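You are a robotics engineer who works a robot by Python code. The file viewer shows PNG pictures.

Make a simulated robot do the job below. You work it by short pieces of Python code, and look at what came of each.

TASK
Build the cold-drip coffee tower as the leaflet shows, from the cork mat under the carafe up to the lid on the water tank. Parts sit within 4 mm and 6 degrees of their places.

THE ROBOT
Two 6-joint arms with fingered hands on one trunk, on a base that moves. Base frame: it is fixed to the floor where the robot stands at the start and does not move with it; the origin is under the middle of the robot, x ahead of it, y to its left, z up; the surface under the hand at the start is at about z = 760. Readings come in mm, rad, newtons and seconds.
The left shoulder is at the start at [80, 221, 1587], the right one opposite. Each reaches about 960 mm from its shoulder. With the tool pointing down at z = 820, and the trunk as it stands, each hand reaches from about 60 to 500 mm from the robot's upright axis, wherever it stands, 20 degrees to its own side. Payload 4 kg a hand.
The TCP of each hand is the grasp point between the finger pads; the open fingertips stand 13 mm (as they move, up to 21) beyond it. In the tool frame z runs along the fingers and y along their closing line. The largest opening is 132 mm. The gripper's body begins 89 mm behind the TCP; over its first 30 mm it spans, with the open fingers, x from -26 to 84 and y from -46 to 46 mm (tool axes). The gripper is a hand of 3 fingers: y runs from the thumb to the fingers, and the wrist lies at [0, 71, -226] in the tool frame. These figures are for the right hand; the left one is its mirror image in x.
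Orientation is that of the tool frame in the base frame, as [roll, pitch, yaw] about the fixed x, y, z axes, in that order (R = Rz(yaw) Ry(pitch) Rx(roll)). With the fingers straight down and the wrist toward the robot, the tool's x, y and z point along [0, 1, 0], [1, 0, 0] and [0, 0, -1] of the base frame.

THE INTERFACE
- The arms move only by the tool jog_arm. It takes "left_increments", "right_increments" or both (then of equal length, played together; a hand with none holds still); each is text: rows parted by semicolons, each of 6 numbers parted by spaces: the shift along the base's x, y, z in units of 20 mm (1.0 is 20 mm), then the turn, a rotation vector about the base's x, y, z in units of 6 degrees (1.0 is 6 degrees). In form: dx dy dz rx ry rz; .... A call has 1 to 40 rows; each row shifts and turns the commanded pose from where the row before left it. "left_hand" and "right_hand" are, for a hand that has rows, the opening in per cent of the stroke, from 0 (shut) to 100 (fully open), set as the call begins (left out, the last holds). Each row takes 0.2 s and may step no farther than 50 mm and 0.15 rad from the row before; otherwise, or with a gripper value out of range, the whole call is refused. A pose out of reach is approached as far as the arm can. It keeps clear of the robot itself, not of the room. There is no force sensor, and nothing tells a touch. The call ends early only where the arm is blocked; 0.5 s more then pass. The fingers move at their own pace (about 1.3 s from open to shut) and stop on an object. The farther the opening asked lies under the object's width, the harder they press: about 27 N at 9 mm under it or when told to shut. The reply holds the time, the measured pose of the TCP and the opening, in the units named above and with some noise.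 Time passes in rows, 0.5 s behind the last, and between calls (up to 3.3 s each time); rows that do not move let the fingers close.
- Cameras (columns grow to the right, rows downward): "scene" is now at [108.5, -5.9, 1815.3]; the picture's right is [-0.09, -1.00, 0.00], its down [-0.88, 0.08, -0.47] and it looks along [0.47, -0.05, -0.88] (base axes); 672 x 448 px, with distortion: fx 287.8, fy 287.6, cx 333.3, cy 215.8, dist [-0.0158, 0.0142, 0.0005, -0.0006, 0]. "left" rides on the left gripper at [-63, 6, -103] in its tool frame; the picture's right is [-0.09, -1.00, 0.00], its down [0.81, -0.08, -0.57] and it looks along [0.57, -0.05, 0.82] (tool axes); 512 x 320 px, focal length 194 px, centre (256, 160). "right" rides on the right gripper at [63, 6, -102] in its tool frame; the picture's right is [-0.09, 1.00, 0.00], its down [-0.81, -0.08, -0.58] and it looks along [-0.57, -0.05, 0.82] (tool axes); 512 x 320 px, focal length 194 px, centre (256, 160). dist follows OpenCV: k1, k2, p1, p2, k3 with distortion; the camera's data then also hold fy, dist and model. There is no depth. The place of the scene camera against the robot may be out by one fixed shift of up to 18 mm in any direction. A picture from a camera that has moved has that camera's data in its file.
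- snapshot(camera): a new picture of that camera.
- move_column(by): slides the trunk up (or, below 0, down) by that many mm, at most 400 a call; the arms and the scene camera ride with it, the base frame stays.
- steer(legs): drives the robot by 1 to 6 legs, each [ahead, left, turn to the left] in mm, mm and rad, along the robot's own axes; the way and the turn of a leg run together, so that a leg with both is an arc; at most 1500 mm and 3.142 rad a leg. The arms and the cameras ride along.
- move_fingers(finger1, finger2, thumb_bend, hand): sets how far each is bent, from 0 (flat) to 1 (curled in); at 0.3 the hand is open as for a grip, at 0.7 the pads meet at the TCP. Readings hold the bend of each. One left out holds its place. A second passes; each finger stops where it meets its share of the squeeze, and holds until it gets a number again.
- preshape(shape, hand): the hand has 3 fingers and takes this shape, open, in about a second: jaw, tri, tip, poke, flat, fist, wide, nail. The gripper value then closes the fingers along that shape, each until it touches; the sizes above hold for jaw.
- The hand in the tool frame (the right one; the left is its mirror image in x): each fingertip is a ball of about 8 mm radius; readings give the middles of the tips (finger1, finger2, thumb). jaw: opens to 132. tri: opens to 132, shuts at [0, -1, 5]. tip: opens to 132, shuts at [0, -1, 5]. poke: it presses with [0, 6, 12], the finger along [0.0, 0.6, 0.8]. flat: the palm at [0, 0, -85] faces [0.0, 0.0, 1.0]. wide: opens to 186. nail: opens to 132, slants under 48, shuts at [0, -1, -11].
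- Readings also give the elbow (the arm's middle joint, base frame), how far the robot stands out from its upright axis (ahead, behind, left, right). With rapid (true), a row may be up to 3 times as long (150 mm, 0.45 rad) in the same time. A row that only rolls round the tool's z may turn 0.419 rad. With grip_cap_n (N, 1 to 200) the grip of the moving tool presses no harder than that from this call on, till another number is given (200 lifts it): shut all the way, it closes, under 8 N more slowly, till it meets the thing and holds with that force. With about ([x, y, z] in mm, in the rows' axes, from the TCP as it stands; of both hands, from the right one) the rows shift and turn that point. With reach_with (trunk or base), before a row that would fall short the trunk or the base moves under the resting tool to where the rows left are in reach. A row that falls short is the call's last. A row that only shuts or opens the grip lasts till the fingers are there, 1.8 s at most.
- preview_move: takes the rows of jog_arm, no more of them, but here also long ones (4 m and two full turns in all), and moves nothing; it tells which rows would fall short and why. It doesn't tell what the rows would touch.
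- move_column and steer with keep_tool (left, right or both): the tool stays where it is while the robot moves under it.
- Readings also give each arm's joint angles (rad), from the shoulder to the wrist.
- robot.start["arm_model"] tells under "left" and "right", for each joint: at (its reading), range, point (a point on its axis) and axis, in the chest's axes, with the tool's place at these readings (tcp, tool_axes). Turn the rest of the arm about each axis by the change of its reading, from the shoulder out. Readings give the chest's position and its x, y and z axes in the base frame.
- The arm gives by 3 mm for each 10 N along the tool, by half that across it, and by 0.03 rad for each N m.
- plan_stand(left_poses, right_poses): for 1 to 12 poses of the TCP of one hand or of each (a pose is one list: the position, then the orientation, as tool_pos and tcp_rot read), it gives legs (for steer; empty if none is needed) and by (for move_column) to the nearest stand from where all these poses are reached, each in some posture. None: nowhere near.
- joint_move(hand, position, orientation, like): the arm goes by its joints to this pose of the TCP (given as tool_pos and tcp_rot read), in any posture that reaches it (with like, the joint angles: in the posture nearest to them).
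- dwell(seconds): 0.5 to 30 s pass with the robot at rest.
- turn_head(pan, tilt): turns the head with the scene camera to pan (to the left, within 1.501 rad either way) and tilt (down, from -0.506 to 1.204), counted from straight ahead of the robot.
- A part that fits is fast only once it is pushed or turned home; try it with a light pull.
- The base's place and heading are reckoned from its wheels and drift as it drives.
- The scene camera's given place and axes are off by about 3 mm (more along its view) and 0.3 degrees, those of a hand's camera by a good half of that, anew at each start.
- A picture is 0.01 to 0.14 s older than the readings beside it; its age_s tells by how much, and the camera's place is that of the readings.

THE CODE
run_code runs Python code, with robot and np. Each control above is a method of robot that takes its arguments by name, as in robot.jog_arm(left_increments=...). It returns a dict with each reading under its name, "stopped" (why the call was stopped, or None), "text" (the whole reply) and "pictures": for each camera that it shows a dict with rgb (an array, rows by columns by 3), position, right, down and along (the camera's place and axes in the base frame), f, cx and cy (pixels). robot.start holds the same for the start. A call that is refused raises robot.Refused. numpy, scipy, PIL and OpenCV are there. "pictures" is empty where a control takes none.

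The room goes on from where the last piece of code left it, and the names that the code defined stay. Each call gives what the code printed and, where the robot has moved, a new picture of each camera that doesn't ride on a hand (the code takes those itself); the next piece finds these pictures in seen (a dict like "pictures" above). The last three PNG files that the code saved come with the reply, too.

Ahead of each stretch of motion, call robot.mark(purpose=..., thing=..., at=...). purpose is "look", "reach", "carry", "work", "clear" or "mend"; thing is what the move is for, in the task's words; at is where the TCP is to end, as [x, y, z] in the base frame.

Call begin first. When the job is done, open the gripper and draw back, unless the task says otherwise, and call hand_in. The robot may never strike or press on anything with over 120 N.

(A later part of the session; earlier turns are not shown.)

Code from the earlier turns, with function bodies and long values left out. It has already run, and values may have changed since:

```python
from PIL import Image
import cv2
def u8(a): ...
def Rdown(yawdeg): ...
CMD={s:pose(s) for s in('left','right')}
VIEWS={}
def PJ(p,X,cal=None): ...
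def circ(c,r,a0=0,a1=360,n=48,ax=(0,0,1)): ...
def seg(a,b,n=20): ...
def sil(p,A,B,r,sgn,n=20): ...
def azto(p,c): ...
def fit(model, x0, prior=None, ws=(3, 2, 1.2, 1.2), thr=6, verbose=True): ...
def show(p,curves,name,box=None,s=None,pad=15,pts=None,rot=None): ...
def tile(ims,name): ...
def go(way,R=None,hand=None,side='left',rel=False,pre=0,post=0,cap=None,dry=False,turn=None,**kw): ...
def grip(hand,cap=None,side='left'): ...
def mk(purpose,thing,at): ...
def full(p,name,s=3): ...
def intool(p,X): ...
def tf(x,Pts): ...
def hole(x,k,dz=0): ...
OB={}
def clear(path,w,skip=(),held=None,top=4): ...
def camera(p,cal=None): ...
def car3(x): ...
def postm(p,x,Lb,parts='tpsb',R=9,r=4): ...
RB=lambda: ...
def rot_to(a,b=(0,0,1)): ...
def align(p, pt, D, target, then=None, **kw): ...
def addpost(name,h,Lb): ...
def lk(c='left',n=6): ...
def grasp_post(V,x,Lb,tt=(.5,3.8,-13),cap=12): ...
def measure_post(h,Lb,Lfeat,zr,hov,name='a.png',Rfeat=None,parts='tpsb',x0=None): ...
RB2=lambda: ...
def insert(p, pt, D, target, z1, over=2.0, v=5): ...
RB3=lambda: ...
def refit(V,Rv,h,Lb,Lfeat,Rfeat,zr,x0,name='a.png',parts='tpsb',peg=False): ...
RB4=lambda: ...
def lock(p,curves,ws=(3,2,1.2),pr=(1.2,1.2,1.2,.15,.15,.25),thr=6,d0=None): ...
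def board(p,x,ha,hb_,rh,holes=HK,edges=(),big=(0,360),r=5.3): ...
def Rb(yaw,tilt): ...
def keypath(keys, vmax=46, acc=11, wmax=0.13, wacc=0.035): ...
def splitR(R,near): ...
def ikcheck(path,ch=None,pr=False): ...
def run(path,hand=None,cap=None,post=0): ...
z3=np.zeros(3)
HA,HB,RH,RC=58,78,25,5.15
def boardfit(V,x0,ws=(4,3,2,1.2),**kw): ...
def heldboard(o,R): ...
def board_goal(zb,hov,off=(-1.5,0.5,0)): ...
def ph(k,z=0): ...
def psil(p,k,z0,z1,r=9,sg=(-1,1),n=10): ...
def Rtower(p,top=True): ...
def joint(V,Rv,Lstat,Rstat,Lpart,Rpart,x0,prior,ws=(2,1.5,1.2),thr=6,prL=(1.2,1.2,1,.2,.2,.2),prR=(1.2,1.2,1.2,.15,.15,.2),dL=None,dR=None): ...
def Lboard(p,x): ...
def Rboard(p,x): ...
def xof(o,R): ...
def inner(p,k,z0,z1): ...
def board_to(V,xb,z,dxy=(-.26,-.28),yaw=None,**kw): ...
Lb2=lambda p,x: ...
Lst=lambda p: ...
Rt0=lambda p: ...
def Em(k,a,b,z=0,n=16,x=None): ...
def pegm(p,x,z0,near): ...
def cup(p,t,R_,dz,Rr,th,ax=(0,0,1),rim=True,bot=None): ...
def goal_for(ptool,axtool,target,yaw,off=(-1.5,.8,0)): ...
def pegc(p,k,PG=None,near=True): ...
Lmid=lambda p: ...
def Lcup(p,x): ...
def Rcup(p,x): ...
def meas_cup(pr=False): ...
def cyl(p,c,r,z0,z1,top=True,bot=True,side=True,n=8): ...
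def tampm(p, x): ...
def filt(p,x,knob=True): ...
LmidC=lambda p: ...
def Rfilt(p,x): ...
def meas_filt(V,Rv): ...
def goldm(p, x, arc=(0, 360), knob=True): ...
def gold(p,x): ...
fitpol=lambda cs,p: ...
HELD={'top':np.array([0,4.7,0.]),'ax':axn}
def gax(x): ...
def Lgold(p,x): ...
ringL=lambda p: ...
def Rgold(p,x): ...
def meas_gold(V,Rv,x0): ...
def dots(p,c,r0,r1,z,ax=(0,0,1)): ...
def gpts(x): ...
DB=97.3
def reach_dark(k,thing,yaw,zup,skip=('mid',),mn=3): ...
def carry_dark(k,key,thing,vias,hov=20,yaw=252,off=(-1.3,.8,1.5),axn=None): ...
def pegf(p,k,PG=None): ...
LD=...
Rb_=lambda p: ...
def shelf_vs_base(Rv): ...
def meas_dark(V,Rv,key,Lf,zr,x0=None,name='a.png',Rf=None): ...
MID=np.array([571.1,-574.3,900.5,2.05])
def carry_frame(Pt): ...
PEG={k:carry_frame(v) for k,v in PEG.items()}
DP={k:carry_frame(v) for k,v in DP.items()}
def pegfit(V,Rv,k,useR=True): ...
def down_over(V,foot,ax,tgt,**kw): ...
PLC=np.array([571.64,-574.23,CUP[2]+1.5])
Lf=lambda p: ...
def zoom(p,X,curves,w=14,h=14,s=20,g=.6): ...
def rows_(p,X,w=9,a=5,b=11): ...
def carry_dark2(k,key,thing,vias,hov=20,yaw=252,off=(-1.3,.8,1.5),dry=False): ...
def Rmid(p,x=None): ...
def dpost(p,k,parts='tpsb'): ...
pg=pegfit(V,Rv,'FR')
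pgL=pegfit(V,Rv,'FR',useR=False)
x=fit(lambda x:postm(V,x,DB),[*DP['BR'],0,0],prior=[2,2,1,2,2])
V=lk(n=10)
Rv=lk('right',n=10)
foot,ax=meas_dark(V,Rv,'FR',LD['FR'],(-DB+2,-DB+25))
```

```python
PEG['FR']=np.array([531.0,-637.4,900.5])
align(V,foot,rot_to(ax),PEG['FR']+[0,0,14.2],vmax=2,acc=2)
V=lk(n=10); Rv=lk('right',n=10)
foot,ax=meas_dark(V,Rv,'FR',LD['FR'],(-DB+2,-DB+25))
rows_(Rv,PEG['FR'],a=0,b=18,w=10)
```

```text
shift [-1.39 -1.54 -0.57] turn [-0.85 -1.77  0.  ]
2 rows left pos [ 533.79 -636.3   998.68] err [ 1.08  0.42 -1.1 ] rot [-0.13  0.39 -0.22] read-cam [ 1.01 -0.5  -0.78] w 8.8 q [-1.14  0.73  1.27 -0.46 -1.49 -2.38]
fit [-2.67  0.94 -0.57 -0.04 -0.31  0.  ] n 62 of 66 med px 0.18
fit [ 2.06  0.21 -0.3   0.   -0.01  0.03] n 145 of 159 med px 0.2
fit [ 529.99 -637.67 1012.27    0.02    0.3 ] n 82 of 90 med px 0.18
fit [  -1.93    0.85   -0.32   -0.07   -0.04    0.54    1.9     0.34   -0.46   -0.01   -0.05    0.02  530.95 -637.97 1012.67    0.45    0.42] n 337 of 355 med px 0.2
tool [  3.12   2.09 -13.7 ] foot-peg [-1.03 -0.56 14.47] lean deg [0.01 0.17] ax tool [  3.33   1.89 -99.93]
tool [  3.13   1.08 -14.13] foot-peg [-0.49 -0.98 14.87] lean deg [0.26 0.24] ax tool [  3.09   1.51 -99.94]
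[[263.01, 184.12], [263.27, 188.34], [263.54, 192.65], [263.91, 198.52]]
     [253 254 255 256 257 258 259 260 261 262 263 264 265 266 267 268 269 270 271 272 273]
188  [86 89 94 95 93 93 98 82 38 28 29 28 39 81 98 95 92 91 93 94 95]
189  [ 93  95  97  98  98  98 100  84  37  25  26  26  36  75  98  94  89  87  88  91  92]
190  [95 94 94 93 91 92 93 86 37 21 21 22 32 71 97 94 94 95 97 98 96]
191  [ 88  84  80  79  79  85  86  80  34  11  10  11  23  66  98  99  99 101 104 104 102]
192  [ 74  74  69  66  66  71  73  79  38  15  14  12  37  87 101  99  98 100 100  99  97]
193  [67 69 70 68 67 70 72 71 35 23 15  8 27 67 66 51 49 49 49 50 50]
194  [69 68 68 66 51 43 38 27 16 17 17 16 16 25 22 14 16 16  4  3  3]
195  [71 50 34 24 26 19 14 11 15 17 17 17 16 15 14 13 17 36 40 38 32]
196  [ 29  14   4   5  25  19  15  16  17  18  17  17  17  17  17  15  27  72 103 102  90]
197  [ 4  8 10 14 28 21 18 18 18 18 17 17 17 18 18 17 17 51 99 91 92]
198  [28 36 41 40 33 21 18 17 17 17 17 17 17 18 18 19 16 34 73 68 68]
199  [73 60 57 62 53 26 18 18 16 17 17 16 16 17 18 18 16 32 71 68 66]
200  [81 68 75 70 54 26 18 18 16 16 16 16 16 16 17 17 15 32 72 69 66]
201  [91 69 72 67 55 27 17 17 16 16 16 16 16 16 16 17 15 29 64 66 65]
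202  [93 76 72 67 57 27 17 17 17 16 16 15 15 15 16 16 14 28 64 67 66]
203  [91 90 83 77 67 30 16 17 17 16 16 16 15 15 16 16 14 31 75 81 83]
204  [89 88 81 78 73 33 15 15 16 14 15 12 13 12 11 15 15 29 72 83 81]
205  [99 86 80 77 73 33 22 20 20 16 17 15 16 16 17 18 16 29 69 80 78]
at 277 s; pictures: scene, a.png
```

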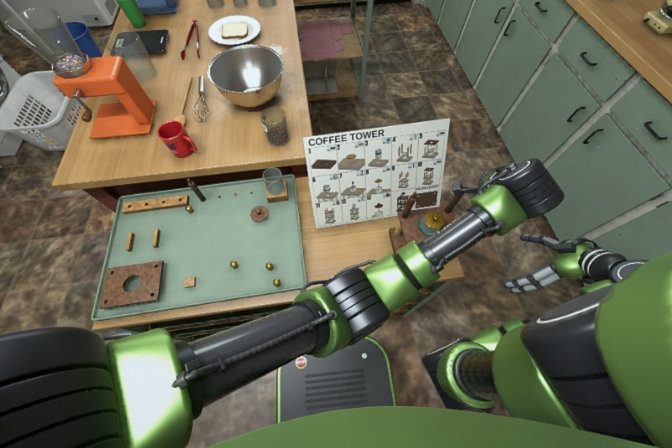

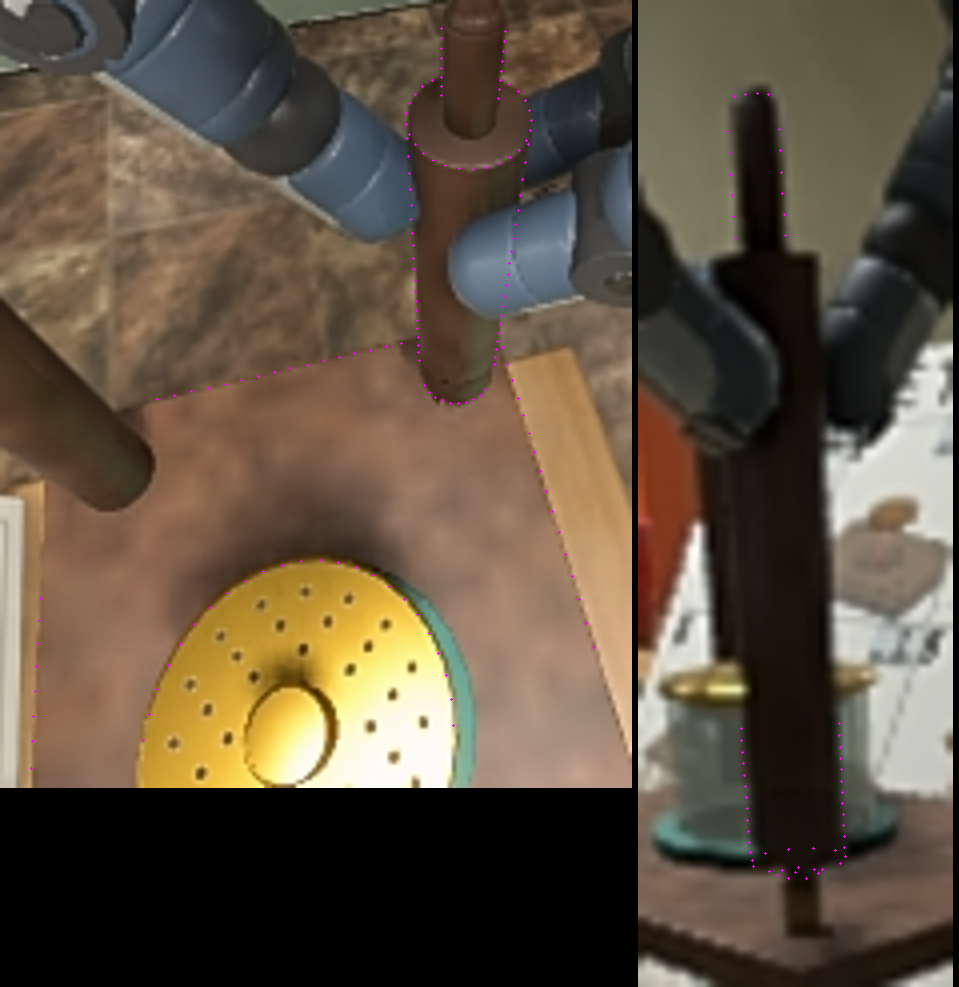

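```python
def localfit(p,X,curves):
    # only the picture-plane shift of the camera is refitted on features close to the peg
    return lock(p,curves,ws=(2,1.5,1.2),pr=(1,1,.01,.001,.001,.001),d0=p['dp'],thr=5)
ims=[]
for k in [k for k in VIEWS if k[0]=='L'][-3:]:
    p=VIEWS[k]; lock(p,LD['FR'](p),ws=(4,3,2,1.2),pr=(.8,.8,.5,.07,.1,.1),thr=5)
    x=fit(lambda x:postm(p,x,DB),[*(p['tcp']+p['tR']@HELD['top']),0,0],prior=[4,4,1.5,4,4],ws=(4,3,2,1.2),thr=3); ft=x[:3]-np.array([x[3]/100,x[4]/100,1])*DB
    print(k,ft-PEG['FR'])
    cs=[Em('F',-1,-.5,n=14),Em('R',-1,-.3,n=14),circ(ft,9,n=20)]+pegc(p,'FR')
    ims.append(zoom(p,PEG['FR']+[0,0,10],cs,w=22,h=22,s=12,g=1))
tile(ims,'a.png')
```

```text
fit [-2.01  1.19  0.03 -0.17 -0.42 -0.04] n 65 of 66 med px 0.12
fit [ 528.76 -639.23 1045.54   -1.41   -1.76] n 81 of 90 med px 0.11
L126 [-0.87 -0.12 47.74]
fit [-2.64  1.7   1.14 -0.03 -0.39 -0.02] n 64 of 66 med px 0.13
fit [ 532.49 -636.01 1012.34    2.95   -1.52] n 82 of 90 med px 0.12
L128 [-1.38  2.88 14.54]
fit [-2.67  0.94 -0.57 -0.04 -0.31  0.  ] n 62 of 66 med px 0.18
fit [ 530.   -637.63 1012.31    0.04    0.32] n 82 of 90 med px 0.18
L130 [-1.04 -0.54 14.51]
at 277 s; pictures: a.png
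```

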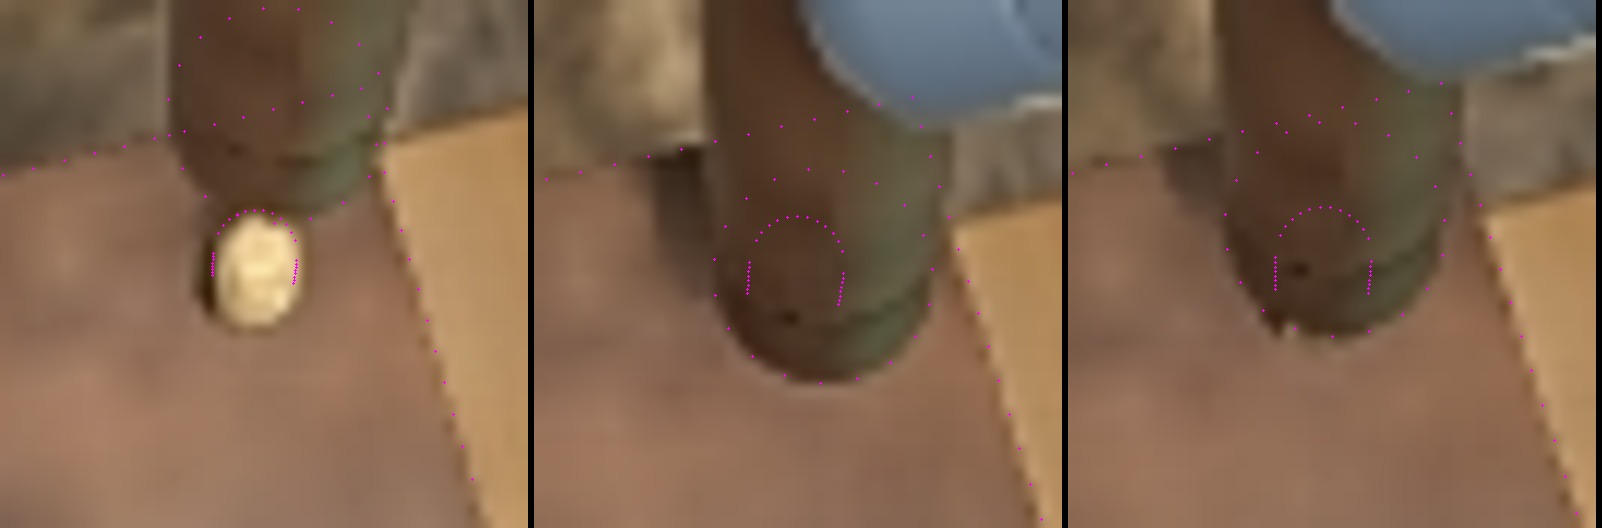

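```python
c=CMD['left'][0]; dx,dy=.6,.9
go([c+[dx,dy,-1.0],c+[dx,dy,-7]],rel=True,vmax=2,acc=1.5,blend=.4)
PEG['FR']=np.array([530.7,-637.0,900.5])
V=lk(n=10); Rv=lk('right',n=10)
foot,ax=meas_dark(V,Rv,'FR',LD['FR'],(-DB+8,-DB+30))
```

```text
5 rows left pos [ 535.62 -636.62  990.17] err [ 2.31 -0.8  -2.61] rot [-0.14  0.35 -0.16] read-cam [-1.62  1.02 -0.37] w 8.1 q [-1.14  0.72  1.26 -0.46 -1.47 -2.38]
fit [-2.42  4.39 -2.1  -1.17  0.14 -0.09] n 61 of 66 med px 0.14
fit [ 2.07  0.16 -0.32 -0.   -0.01  0.04] n 145 of 159 med px 0.19
fit [ 531.1  -636.   1003.51    0.72    3.28] n 82 of 90 med px 0.14
fit [  -1.22    4.29   -1.87   -1.16    0.48   -0.07    1.89    0.25   -0.67   -0.01   -0.1     0.04  531.82 -636.04 1003.92    1.32    3.26] n 332 of 355 med px 0.19
tool [  3.11   2.01 -13.55] foot-peg [-0.29 -2.19  5.71] lean deg [0.41 1.88] ax tool [   2.36    2.38 -100.  ]
tool [  2.94   1.33 -13.98] foot-peg [-0.16 -2.21  6.12] lean deg [0.75 1.87] ax tool [   2.19    1.8  -100.02]
at 278 s; pictures: scene, a.png
```

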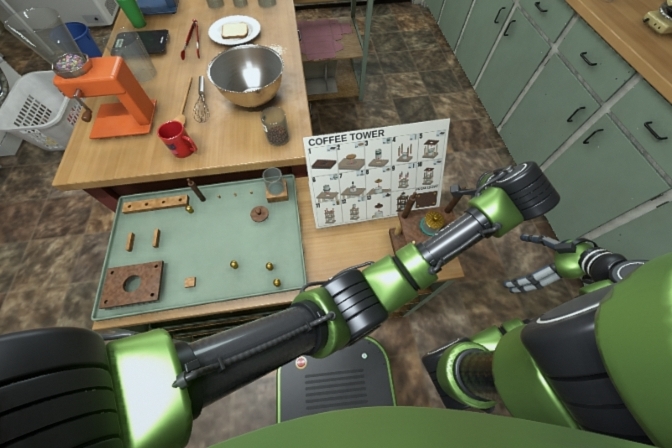

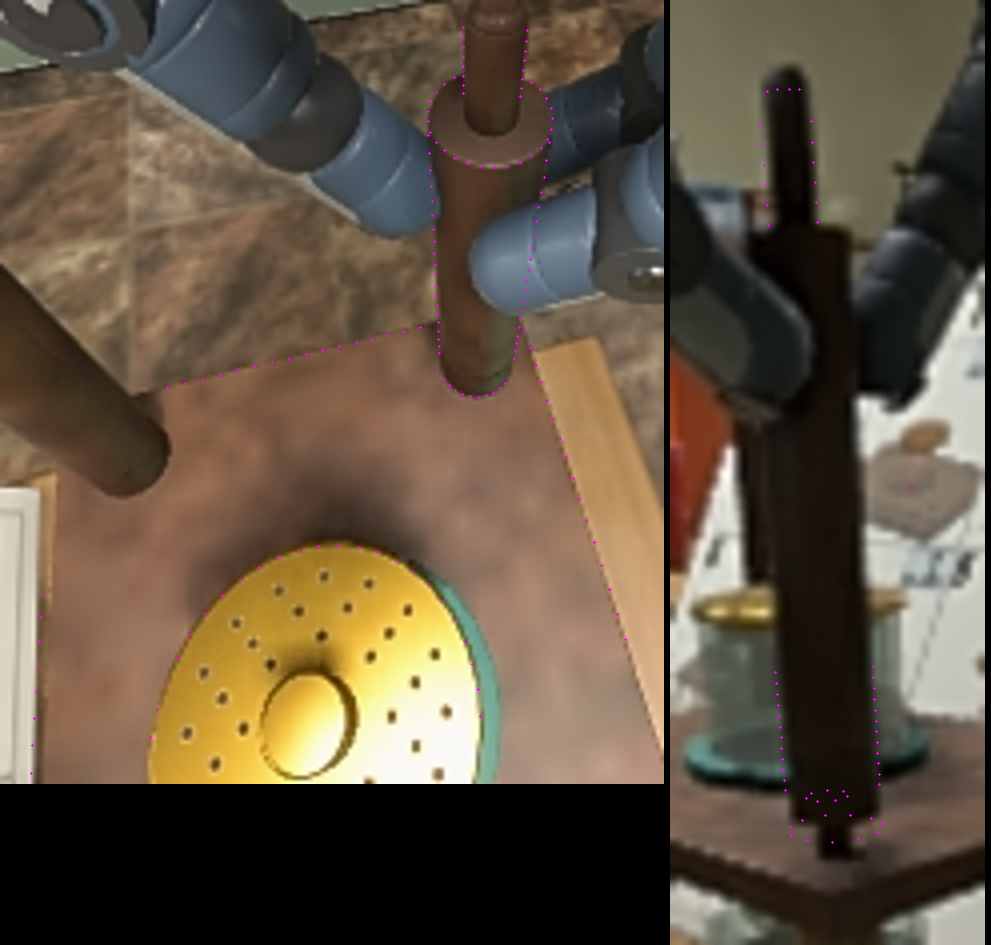

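```python
c=CMD['left'][0]
go([c+[-.3,-.3,-9.5]],rel=True,vmax=4,acc=2)
LD['FR']=lambda p:[Em('F',-.9,0),Em('R',-.55,.55),circ(PLC,25.4,130,400,30)]
V=lk(n=10); Rv=lk('right',n=10)
foot,ax=meas_dark(V,Rv,'FR',LD['FR'],(-DB+8,-DB+30))
```

```text
4 rows left pos [ 534.14 -635.67  983.34] err [1.12 0.45 0.06] rot [-0.29  0.35 -0.24] read-cam [ 0.36 -1.33 -1.04] w 8.1 q [-1.14  0.71  1.25 -0.46 -1.45 -2.37]
fit [-2.27  1.39 -0.27 -0.27 -0.18  0.02] n 53 of 62 med px 0.12
fit [ 2.17  0.21 -0.37  0.   -0.01  0.02] n 147 of 159 med px 0.19
fit [ 530.34 -636.93  997.43    0.06    1.48] n 83 of 90 med px 0.17
fit [  -2.27    1.45    0.25   -0.3    -0.15    0.38    1.96    0.31   -0.62    0.     -0.07    0.02  530.75 -636.93  998.17    0.1     1.59] n 329 of 351 med px 0.19
tool [  3.22   1.66 -13.39] foot-peg [-0.42 -1.38 -0.37] lean deg [0.04 0.85] ax tool [  2.76   1.75 -99.96]
tool [  3.12   1.28 -14.15] foot-peg [-0.04 -1.48  0.37] lean deg [0.06 0.91] ax tool [  2.65   1.75 -99.96]
at 280 s; pictures: scene, a.png
```

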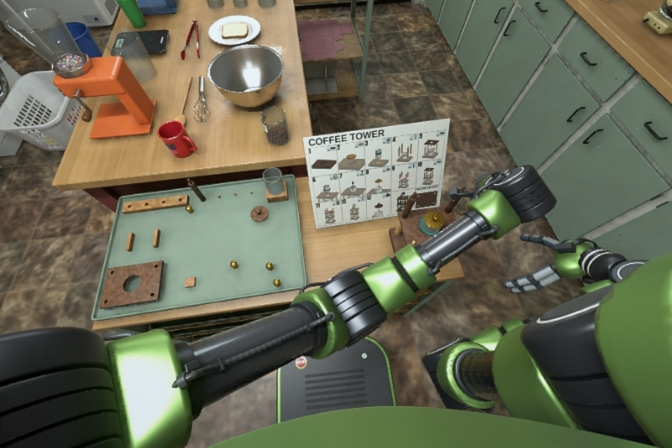

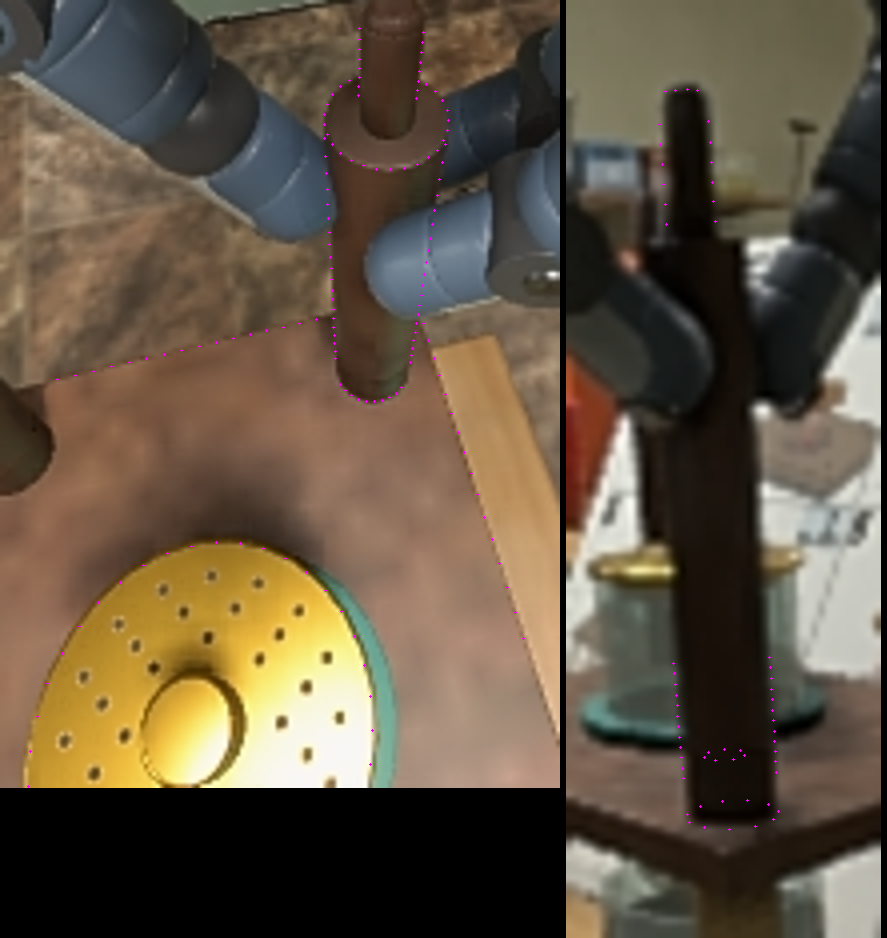

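```python
mk('clear','dark post 3',[533,-636,983]); grip(30)
PEG['FR']=np.array([530.7,-638.0,900.5]); addpost('dFR',PEG['FR'],DB); DP['FR']=np.array([530.7,-638,997.8])
def reach_dark(k,thing,yaw,zup,via,skip=('mid',),mn=3):
    t=OB[k][0]; R=Rdown(yaw); gx=np.array([t[0],t[1],884.3])-R@[0,3.8,0]+[-1.5,0,1]
    c,Rc=CMD['left']; y0,t0=splitR(Rc,260)
    path=keypath([(c,y0,t0),([c[0],c[1]+2,zup],y0,t0),(via,y0+(yaw-y0)*.3,z3),([gx[0]-8,gx[1]-14,925],yaw-1.5,z3),(gx,yaw,z3)])
    ikcheck(path); assert clear(path,40,skip=skip)>mn
    mk('reach',thing,gx-[0,0,33]); run(path,hand=30)
    V=lk(); x=fit(lambda x:postm(V,x,DB),[t[0],t[1],864.3],prior=[5,5,1],ws=(5,3,2,1.2)); print('in tool',intool(V,x)); show(V,[m[1] for m in fit.last[0]],'a.png',pad=50,s=4)
    return V,x
V,x=reach_dark('D1','dark post 4',317,1046,[600,-440,1052])
```

```text
left pos [ 533.28 -634.54  980.87] err [ 0.26  1.58 -2.41] rot [-0.21  0.41 -0.2 ] read-cam [ 1.62 -1.66  1.33] w 40.0 q [-1.14  0.71  1.25 -0.46 -1.45 -2.37]
[[-11.5, 27.0, 5.2], [11.5, 27.8, 4.3], [1.0, -29.0, 4.4]]
rows 27 max err 0.0 at 8 min j4 1.25 min j6 -1.85 j7 -2.66..-2.37 max dq 0.11
clear [('dFR', 11.1, 0), ('dBR', 13.4, 0), ('D1', 15.5, 27), ('dBL', 20.3, 8)]
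27 rows left pos [810.85 123.73 884.28] err [ 1.16 -0.55 -1.02] rot [-0.52  0.09 -0.3 ] read-cam [-0.45  0.77 -1.48] w 40.4 q [ 0.24  0.5   1.31 -0.38 -1.23 -2.54]
fit [810.03 120.69 864.27] n 85 of 90 med px 0.1
in tool [ 1.39  2.61 20.03]
at 287 s; pictures: scene, a.png
```

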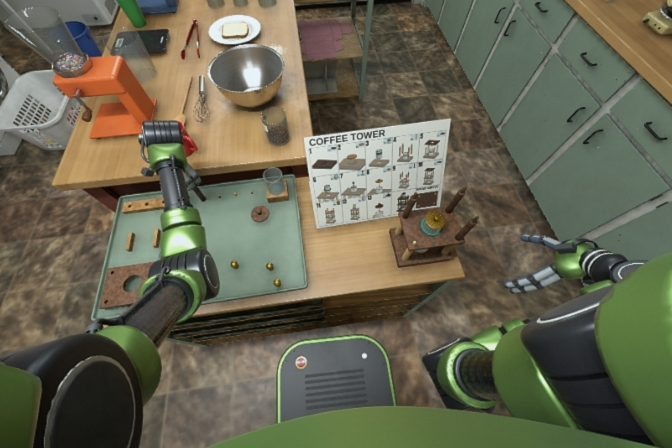

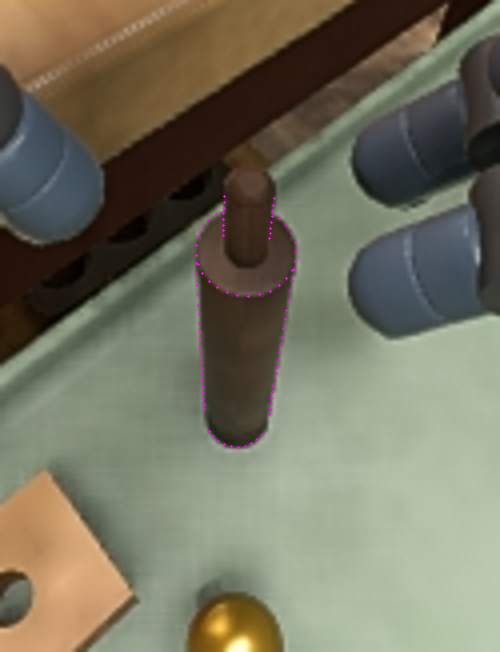

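```python
Vc1=V
grasp_post(V,x,DB,tt=(-.6,3.4,-13)); Vc2=VIEWS[list(VIEWS)[-1]]
c1=np.array([764.5,155.6,785.])
tile([zoom(Vc1,c1,None,w=36,h=40,s=8,g=1),zoom(Vc2,c1,None,w=36,h=40,s=8,g=1)],'b.png')
print(PEG['FL'])
carry_dark2('D1','FL','dark post 4',[(690,-70,985),(560,-380,1030)],hov=48,dry=True)
```

```text
d [  1.93  -1.09 -33.03]
5 rows left pos [813.84 121.45 849.05] err [ 2.22 -1.74 -3.22] rot [-0.31  0.07 -0.35] read-cam [-1.94  1.55  2.15] w 40.4 q [ 0.23  0.5   1.23 -0.39 -1.15 -2.5 ]
left pos [813.82 121.35 848.84] err [ 2.19 -1.84 -3.43] rot [-0.32  0.08 -0.35] read-cam [-1.92  1.55  2.16] w 9.4 q [ 0.23  0.5   1.23 -0.39 -1.15 -2.5 ]
[[-11.1, 13.8, 5.2], [11.2, 9.3, 4.9], [0.0, -13.2, 3.4]]
fit [813.21 121.88 862.72   2.05   0.64] n 80 of 90 med px 0.14
in tool {'top': array([ -0.77,   0.1 , -13.88]), 'ax': array([ 0.01, -0.01, -1.  ])} lean [1.17 0.36]
[ 526.81 -514.44  900.5 ]
rows 24 max err 0.0 at 12 min j4 1.23 min j6 -1.88 j7 -2.77..-2.50 max dq 0.12
clear [('table', 27.7, 0), ('cap1', 35.8, 2), ('pFL', 37.5, 24), ('rack', 39.9, 1)]
[ 528.29 -514.62 1033.3 ]
at 290 s; pictures: scene, a.png, b.png
```

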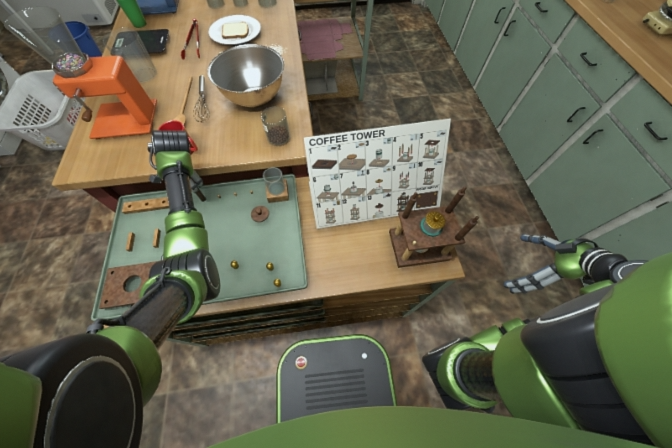

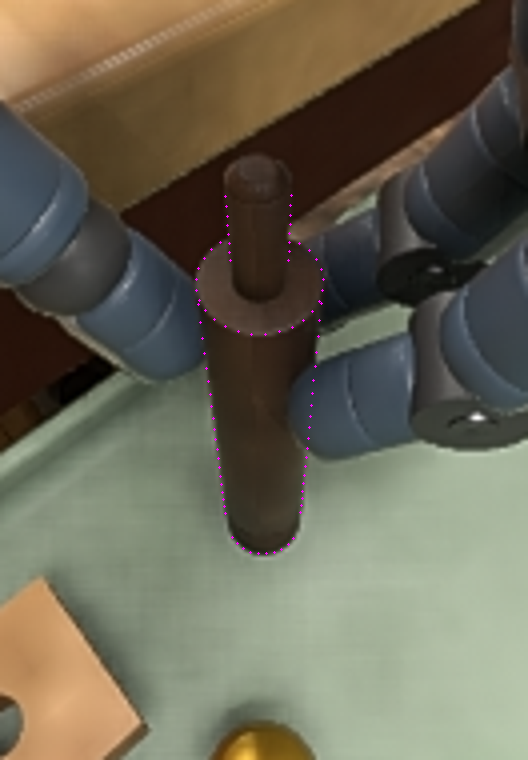

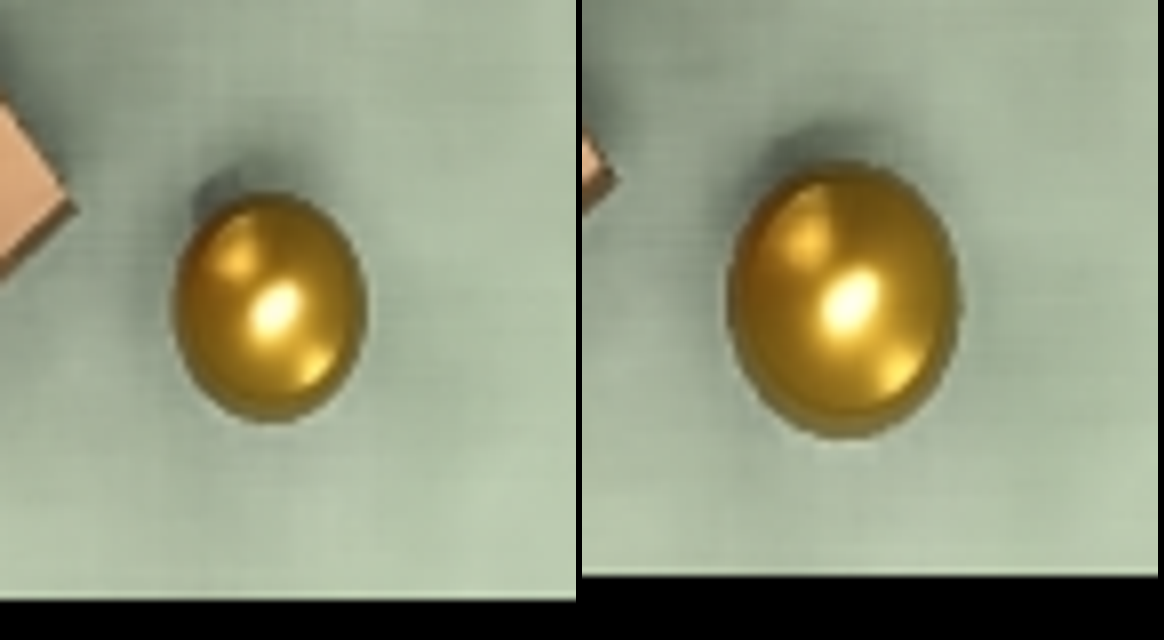

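```python
carry_dark2('D1','FL','dark post 4',[(690,-70,985),(560,-380,1030)],hov=48)
V=lk(n=10); Rv=lk('right',n=10)
Image.fromarray(u8(V['rgb'])[::-1,::-1]).resize((1536,960),Image.BICUBIC).save('b.png')
Image.fromarray(zoom(Rv,PEG['FL']+[0,0,50],None,w=70,h=60,s=7)).save('c.png')
```

```text
rows 24 max err 0.0 at 12 min j4 1.23 min j6 -1.88 j7 -2.77..-2.50 max dq 0.12
clear [('table', 27.7, 0), ('cap1', 35.8, 2), ('pFL', 37.5, 24), ('rack', 39.9, 1)]
[ 528.29 -514.62 1033.3 ]
24 rows left pos [ 530.17 -515.   1031.1 ] err [ 1.88 -0.38 -2.2 ] rot [ 0.09  0.41 -0.37] read-cam [1.13 0.2  0.3 ] w 9.3 q [-1.05  0.52  1.76 -0.42 -1.74 -2.6 ]
at 297 s; pictures: scene, b.png, c.png
```

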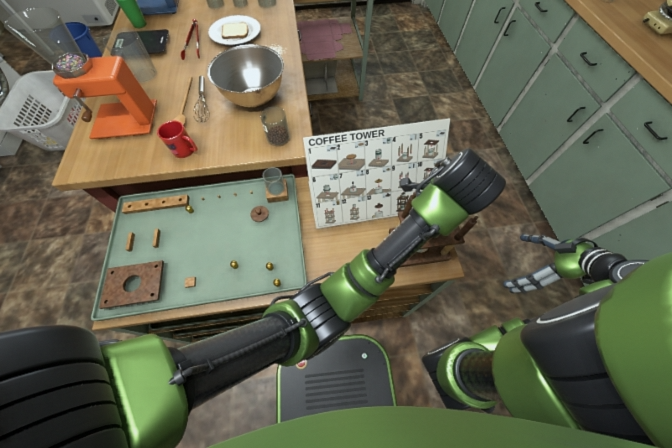

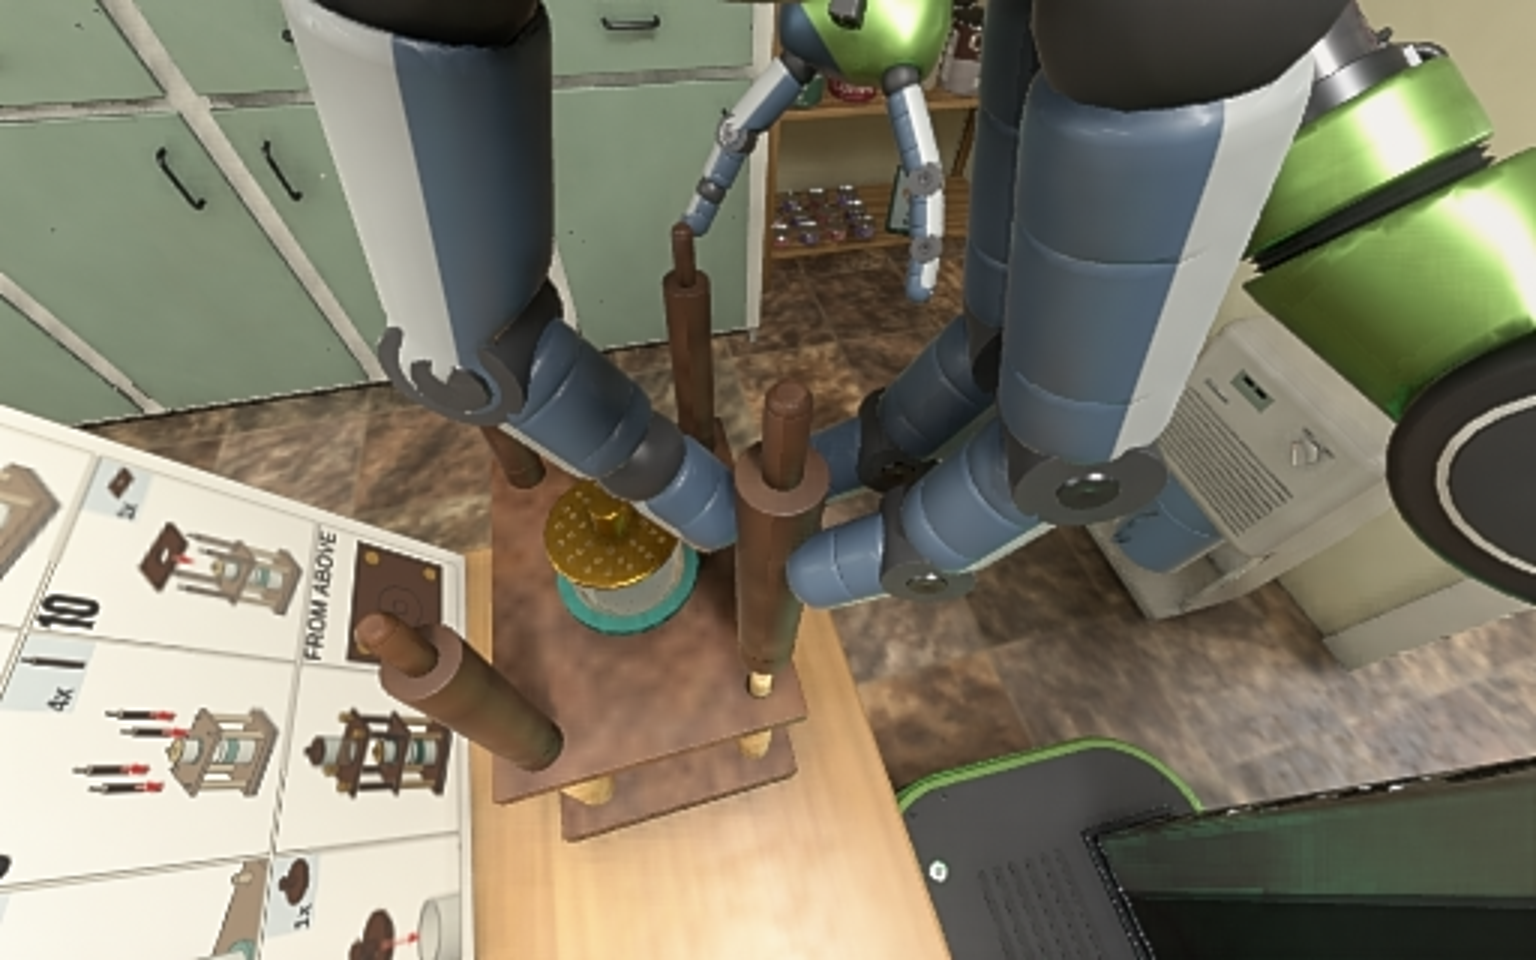

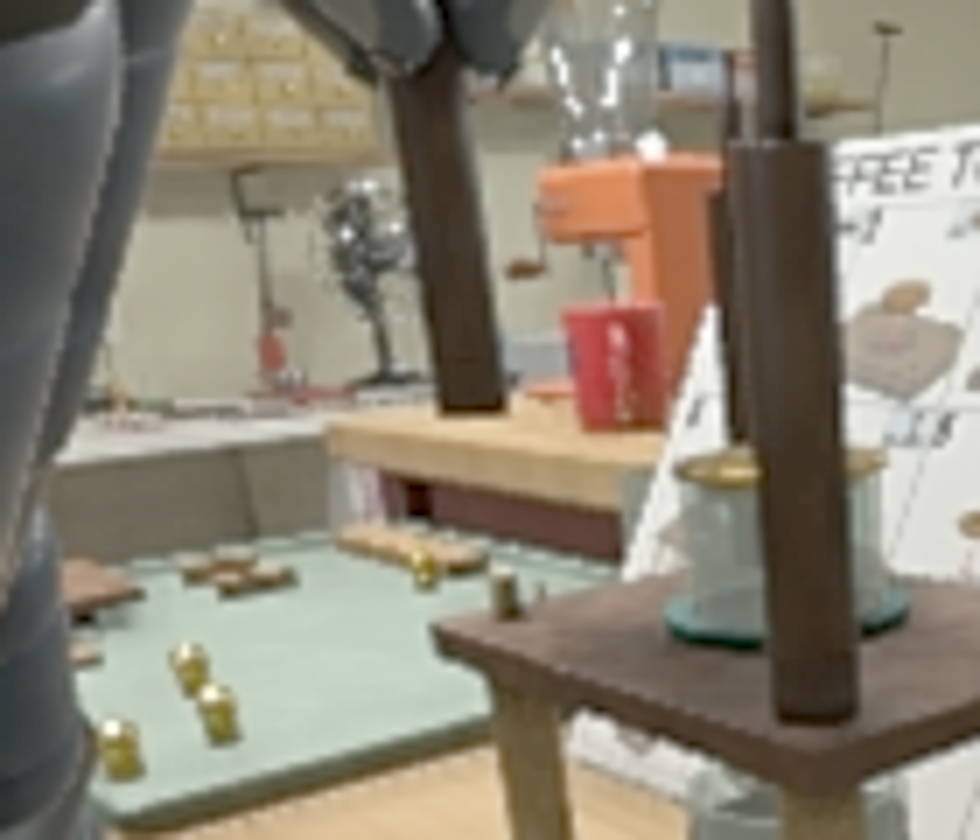

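```python
def Rmid(p,x=None):
    x=MID if x is None else x
    e=lambda k,a,b,z=0,n=10:Em(k,a,b,z,n,x)
    return [e('R',-.4,.4,-10),e('R',-.5,.6),e('F',-.6,.7),e('B',-.5,-.05),e('L',-.5,-.15,n=6),tf(x,seg([HA,-HB,-2],[HA,-HB,-8],4)),tf(x,seg([-HA,HB,-2],[-HA,HB,-8],4))]
LD['FL']=lambda p:[Em('F',.72,.97,n=8),Em('B',-.2,.4,n=10),Em('B',.85,.98,n=4),Em('L',-.95,-.8,z=-10,n=4),Em('L',-.55,.45,z=-10,n=12),Em('L',.75,.97,z=-10,n=5),circ(PLC,25.4,-20,140,20)]
foot,ax=meas_dark(V,Rv,'FL',LD['FL'],(-DB+3,-40))
pgL=pegfit(V,Rv,'FL',useR=False); pg=pegfit(V,Rv,'FL')
tile([zoom(V,pg+[0,0,6],pegc(V,'FL',{'FL':pgL})+LD['FL'](V)+[Em('L',-1,0)],g=1,s=14,w=22,h=22),zoom(Rv,pg+[0,0,6],[circ(pg,4,n=12),circ(pg+[0,0,11],4,n=12)],s=16)],'b.png')
rows_(Rv,PEG['FL'],a=4,b=6)
```

```text
fit [-5.97  0.58  0.24  0.59 -1.11  0.03] n 59 of 63 med px 0.15
fit [ 2.06  0.12 -0.45  0.01 -0.01  0.02] n 148 of 159 med px 0.2
fit [ 524.94 -511.86 1045.16   -0.5    -0.67] n 86 of 90 med px 0.19
fit [  -3.04    0.44    0.96    0.64   -0.44   -0.04    1.95    0.02   -0.81    0.01   -0.12    0.06  526.87 -511.59 1046.61    0.71   -0.55] n 335 of 352 med px 0.2
tool [ -0.63   3.87 -13.76] foot-peg [-1.39  3.24 47.36] lean deg [-0.28 -0.38] ax tool [  0.07   4.6  -99.9 ]
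tool [ -1.5    2.19 -15.27] foot-peg [-0.63  3.39 48.81] lean deg [ 0.41 -0.32] ax tool [ -0.43   3.49 -99.94]
fit [ 524.9  -515.     11.99] n 27 of 36 med px 0.22
FL vs PEG [-1.91 -0.55] vs hole [-2.01 -1.15]
fit [ 524.9  -514.96   11.98] n 38 of 46 med px 0.3
FL vs PEG [-1.91 -0.52] vs hole [-2.01 -1.12]
[[306.14, 198.02], [306.65, 201.32], [307.17, 204.66], [307.88, 209.2]]
     [298 299 300 301 302 303 304 305 306 307 308 309 310 311 312 313 314 315 316]
197  [ 77  77  80  86  93  97  93  89  87  86  84  88  94  97 102 107 110 116 102]
198  [ 82  80  79  81  85  84  62  48  33  32  44  75 100 108 112 115 116 120 129]
199  [ 90  87  86  86  84  81  71  36  12  19  41  83 117 124 133 141 151 159 162]
200  [ 89  90  95  96  87  86  97  64  27  30  47  92 160 159 156 155 157 158 160]
201  [ 96  99 107 107  77 107 145 113  45  30  48  91 159 160 155 155 157 158 163]
202  [121 132 149 145  80 122 155 127  50  28  48  87 148 162 162 163 162 165 166]
203  [150 148 151 148 107 124 153 145  58  27  53  85 140 162 168 169 156 155 156]
204  [133 143 150 151 143 147 153 154  84  85  98 112 110 108  92  73  62  66  85]
205  [117 120 124 130 134 139 143 148 148 188 186 159  73  41  32  22  15  23  65]
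206  [142 142 134 124 123 120 115 113 118 135 140 139  61  40  49  52  62  63  88]
at 297 s; pictures: a.png, b.png
```

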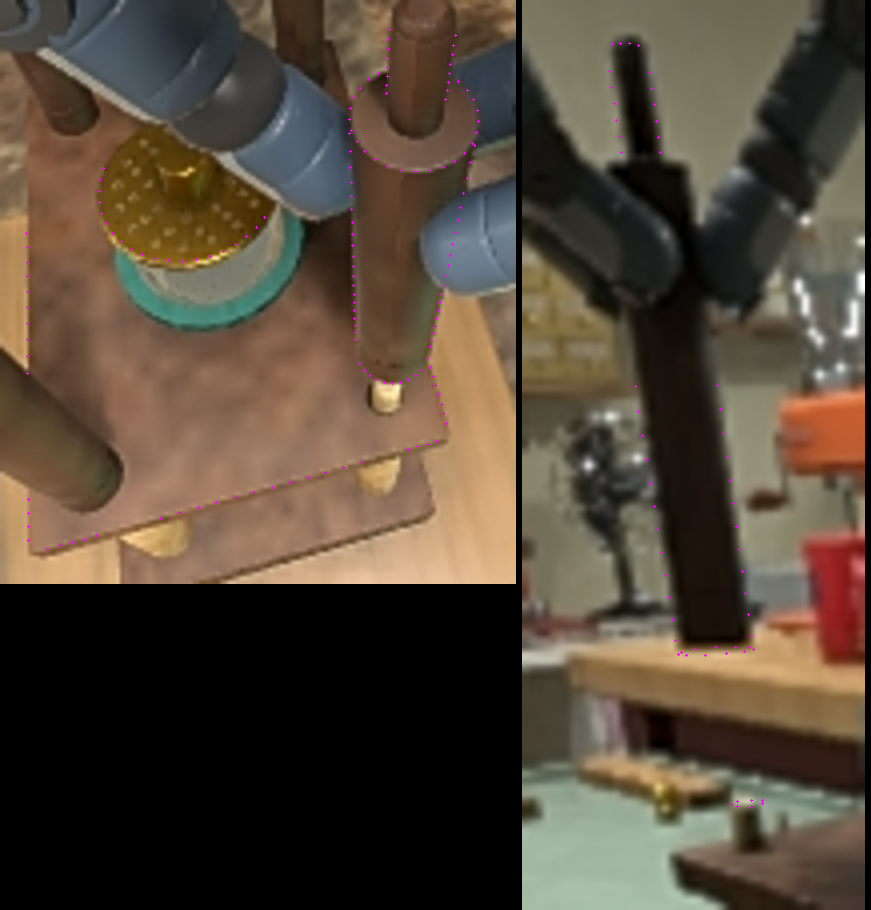

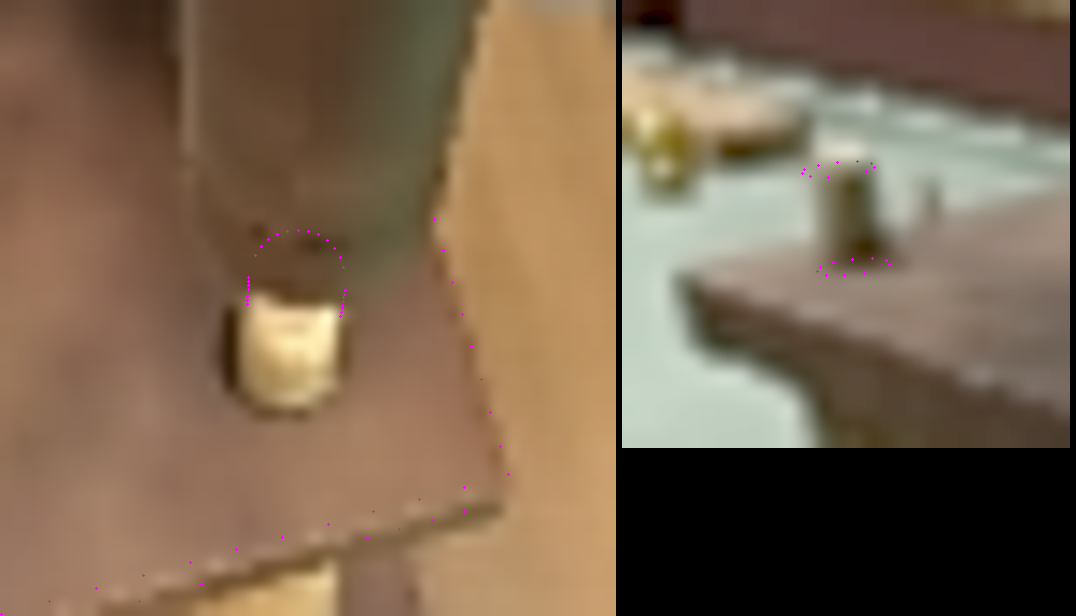

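```python
print(HA,HB)
LOC={'FL':lambda p:[Em('F',.72,.97,n=14),Em('L',-.95,-.78,z=-10,n=5),Em('L',-.5,.1,z=-10,n=12)]}
def locfoot(V,key,d0=None):
    lock(V,LOC[key](V),ws=(4,3,2,1.2),pr=(3,3,.05,.01,.01,.01),thr=5,d0=d0)
    a=V['tR']@HELD['ax']; x0=[*(V['tcp']+V['tR']@HELD['top']),a[0]/a[2]*100,a[1]/a[2]*100]
    x=fit(lambda x:postm(V,x,DB),x0,prior=[4,4,1.5,4,4],ws=(4,3,2,1.2),thr=3); ax=np.array([x[3]/100,x[4]/100,1]); ft=x[:3]-ax*DB
    print('foot',ft,'foot-peg',ft-PEG[key],'lean',np.degrees(x[3:]/100),'tool',intool(V,x[:3]),ax@V['tR']*100); return ft,ax
foot,ax=locfoot(V,'FL')
def pm(x):
    c=np.array([x[0],x[1],MID[2]]); a=azto(V,c)
    return [(V,sil(V,c+[0,0,1],c+[0,0,7],x[2],s_,8)) for s_ in(-1,1)]+[(V,circ(c+[0,0,.3],x[2],a-70,a+70,14))]
x=fit(pm,[525.3,-514.3,4.3],prior=[2,2,1],ws=(2,1.2,.8)); pgc=[m[1] for m in pm(x)]
Image.fromarray(zoom(V,PEG['FL']+[0,0,6],pgc+LOC['FL'](V)+[circ(foot,9,n=30),circ(hole(MID,'FL'),5.4,n=20)],g=1,s=18,w=24,h=22)).save('b.png')
print(hole(MID,'FL'))
```

```text
58 78
fit [-1.2   3.31 -0.    0.    0.   -0.  ] n 31 of 31 med px 0.1
fit [ 528.01 -509.91 1046.12    1.48    0.44] n 86 of 90 med px 0.19
foot [ 526.57 -510.33  948.82] foot-peg [-0.24  4.11 48.32] lean [0.85 0.25] tool [ -1.3    2.19 -14.94] [ -0.3    3.46 -99.95]
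fit [ 525.02 -514.87    3.86] n 29 of 30 med px 0.05
[ 526.91 -513.84  900.5 ]
at 297 s; pictures: b.png
```

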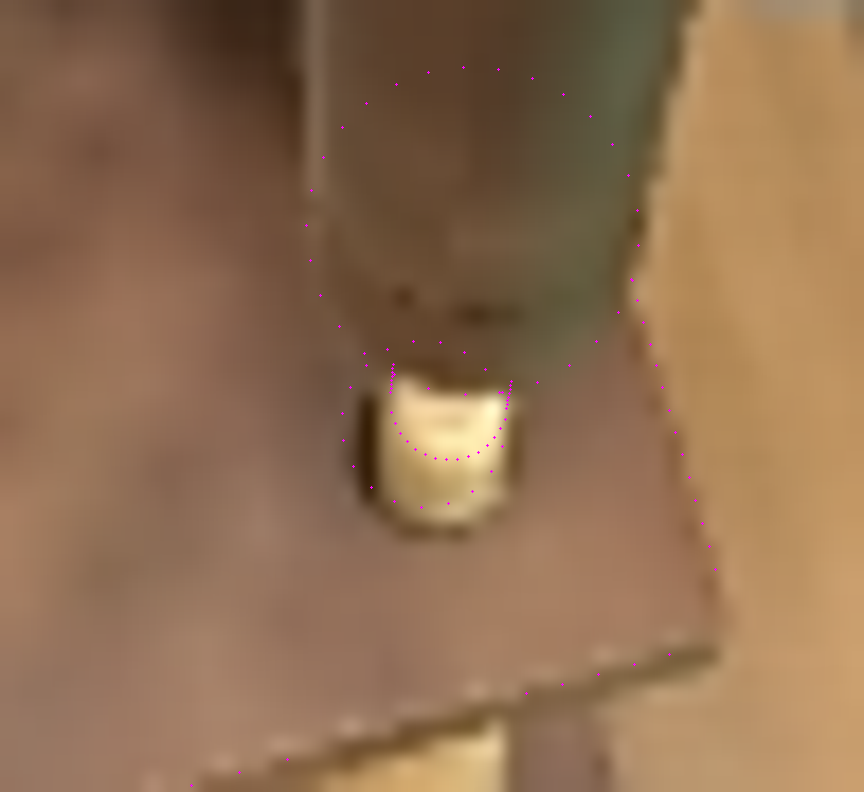

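```python
def polof(p,c):
    uv=PJ(p,c); tg=np.gradient(uv,axis=0); tg/=np.linalg.norm(tg,axis=1)[:,None]; nr=np.stack([tg[:,1],-tg[:,0]],1); return nr.mean(0)
print(polof(V,Em('L',-.5,.1)), PJ(V,Em('L',-.5,.1))[0],PJ(V,Em('L',-.5,.1,z=-10))[0])
```

```text
[-0.26 -0.96] [266.52  76.14] [266.53  74.27]
at 297 s; pictures: none, as the robot has not moved
```

```python
LOC={'FL':lambda p:[Em('F',.72,.97,n=14),(Em('L',-.95,.2,n=24),-1),(Em('L',-.95,.2,z=-10,n=24),1)]}
cv=lambda L:[c[0] if isinstance(c,tuple) else c for c in L]
foot,ax=locfoot(V,'FL')
def pm(x):
    c=np.array([x[0],x[1],MID[2]]); a=azto(V,c)
    return [(V,sil(V,c+[0,0,1],c+[0,0,7],x[2],s_,8)) for s_ in(-1,1)]+[(V,circ(c+[0,0,.3],x[2],a-70,a+70,14))]
x=fit(pm,[526.5,-513.7,4.2],prior=[2,2,1],ws=(1.2,.8)); pgc=[m[1] for m in pm(x)]
Image.fromarray(zoom(V,PEG['FL']+[0,0,6],pgc+cv(LOC['FL'](V))+[circ(foot,9,n=30),circ(hole(MID,'FL'),5.4,n=20)],g=1,s=18,w=24,h=22)).save('b.png')
```

```text
fit [-1.13  1.54  0.    0.   -0.   -0.  ] n 62 of 62 med px 0.1
fit [ 528.08 -511.68 1046.12    1.48    0.43] n 86 of 90 med px 0.19
foot [ 526.64 -512.1   948.82] foot-peg [-0.17  2.34 48.32] lean [0.85 0.25] tool [ -1.3    2.19 -14.94] [ -0.3    3.46 -99.95]
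fit [ 526.61 -512.93    3.92] n 30 of 30 med px 0.03
at 297 s; pictures: b.png
```

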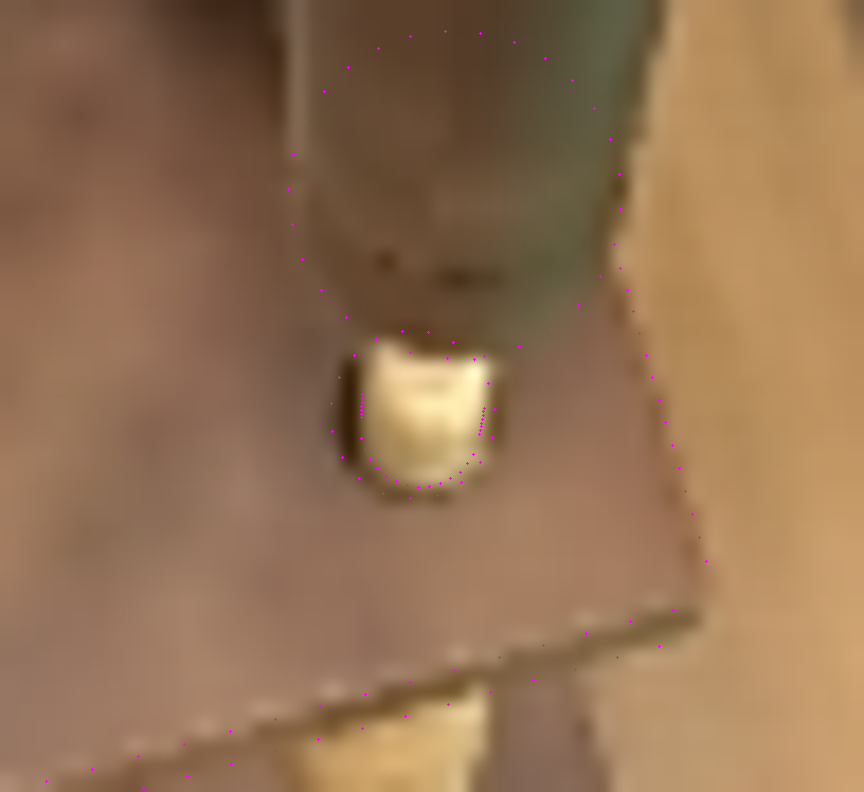

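```python
ims=[];names=[]
for k,p in VIEWS.items():
    if k[0]=='L' and k[1:].isdigit() and int(k[1:])>=84 and p['tcp'][1]<-400:
        u=PJ(p,PEG['FL']+[0,0,6])[0]
        o,Rc_=camera(p,None)
        if 14<u[0]<498 and 14<u[1]<306 and (PEG['FL']-o)@Rc_[:,2]>0:
            names.append((k,np.round(p['position']))); im=zoom(p,PEG['FL']+[0,0,6],pegc(p,'FL'),w=14,h=14,s=8,g=1); im=np.ascontiguousarray(im); cv2.putText(im,k,(3,15),0,.5,(0,255,0),1); ims.append(im)
print(names)
while len(ims)%7: ims.append(ims[0]*0)
Image.fromarray(np.vstack([np.hstack(ims[i:i+7]) for i in range(0,len(ims),7)])).save('a.png')
```

```text
[('L85', array([ 580., -514., 1054.])), ('L89', array([ 577., -513., 1067.])), ('L91', array([ 578., -516., 1054.])), ('L95', array([ 630., -452., 1107.])), ('L97', array([ 631., -453., 1100.])), ('L99', array([ 632., -453., 1087.])), ('L101', array([ 631., -452., 1084.])), ('L138', array([ 549., -455., 1134.]))]
at 297 s; pictures: a.png
```

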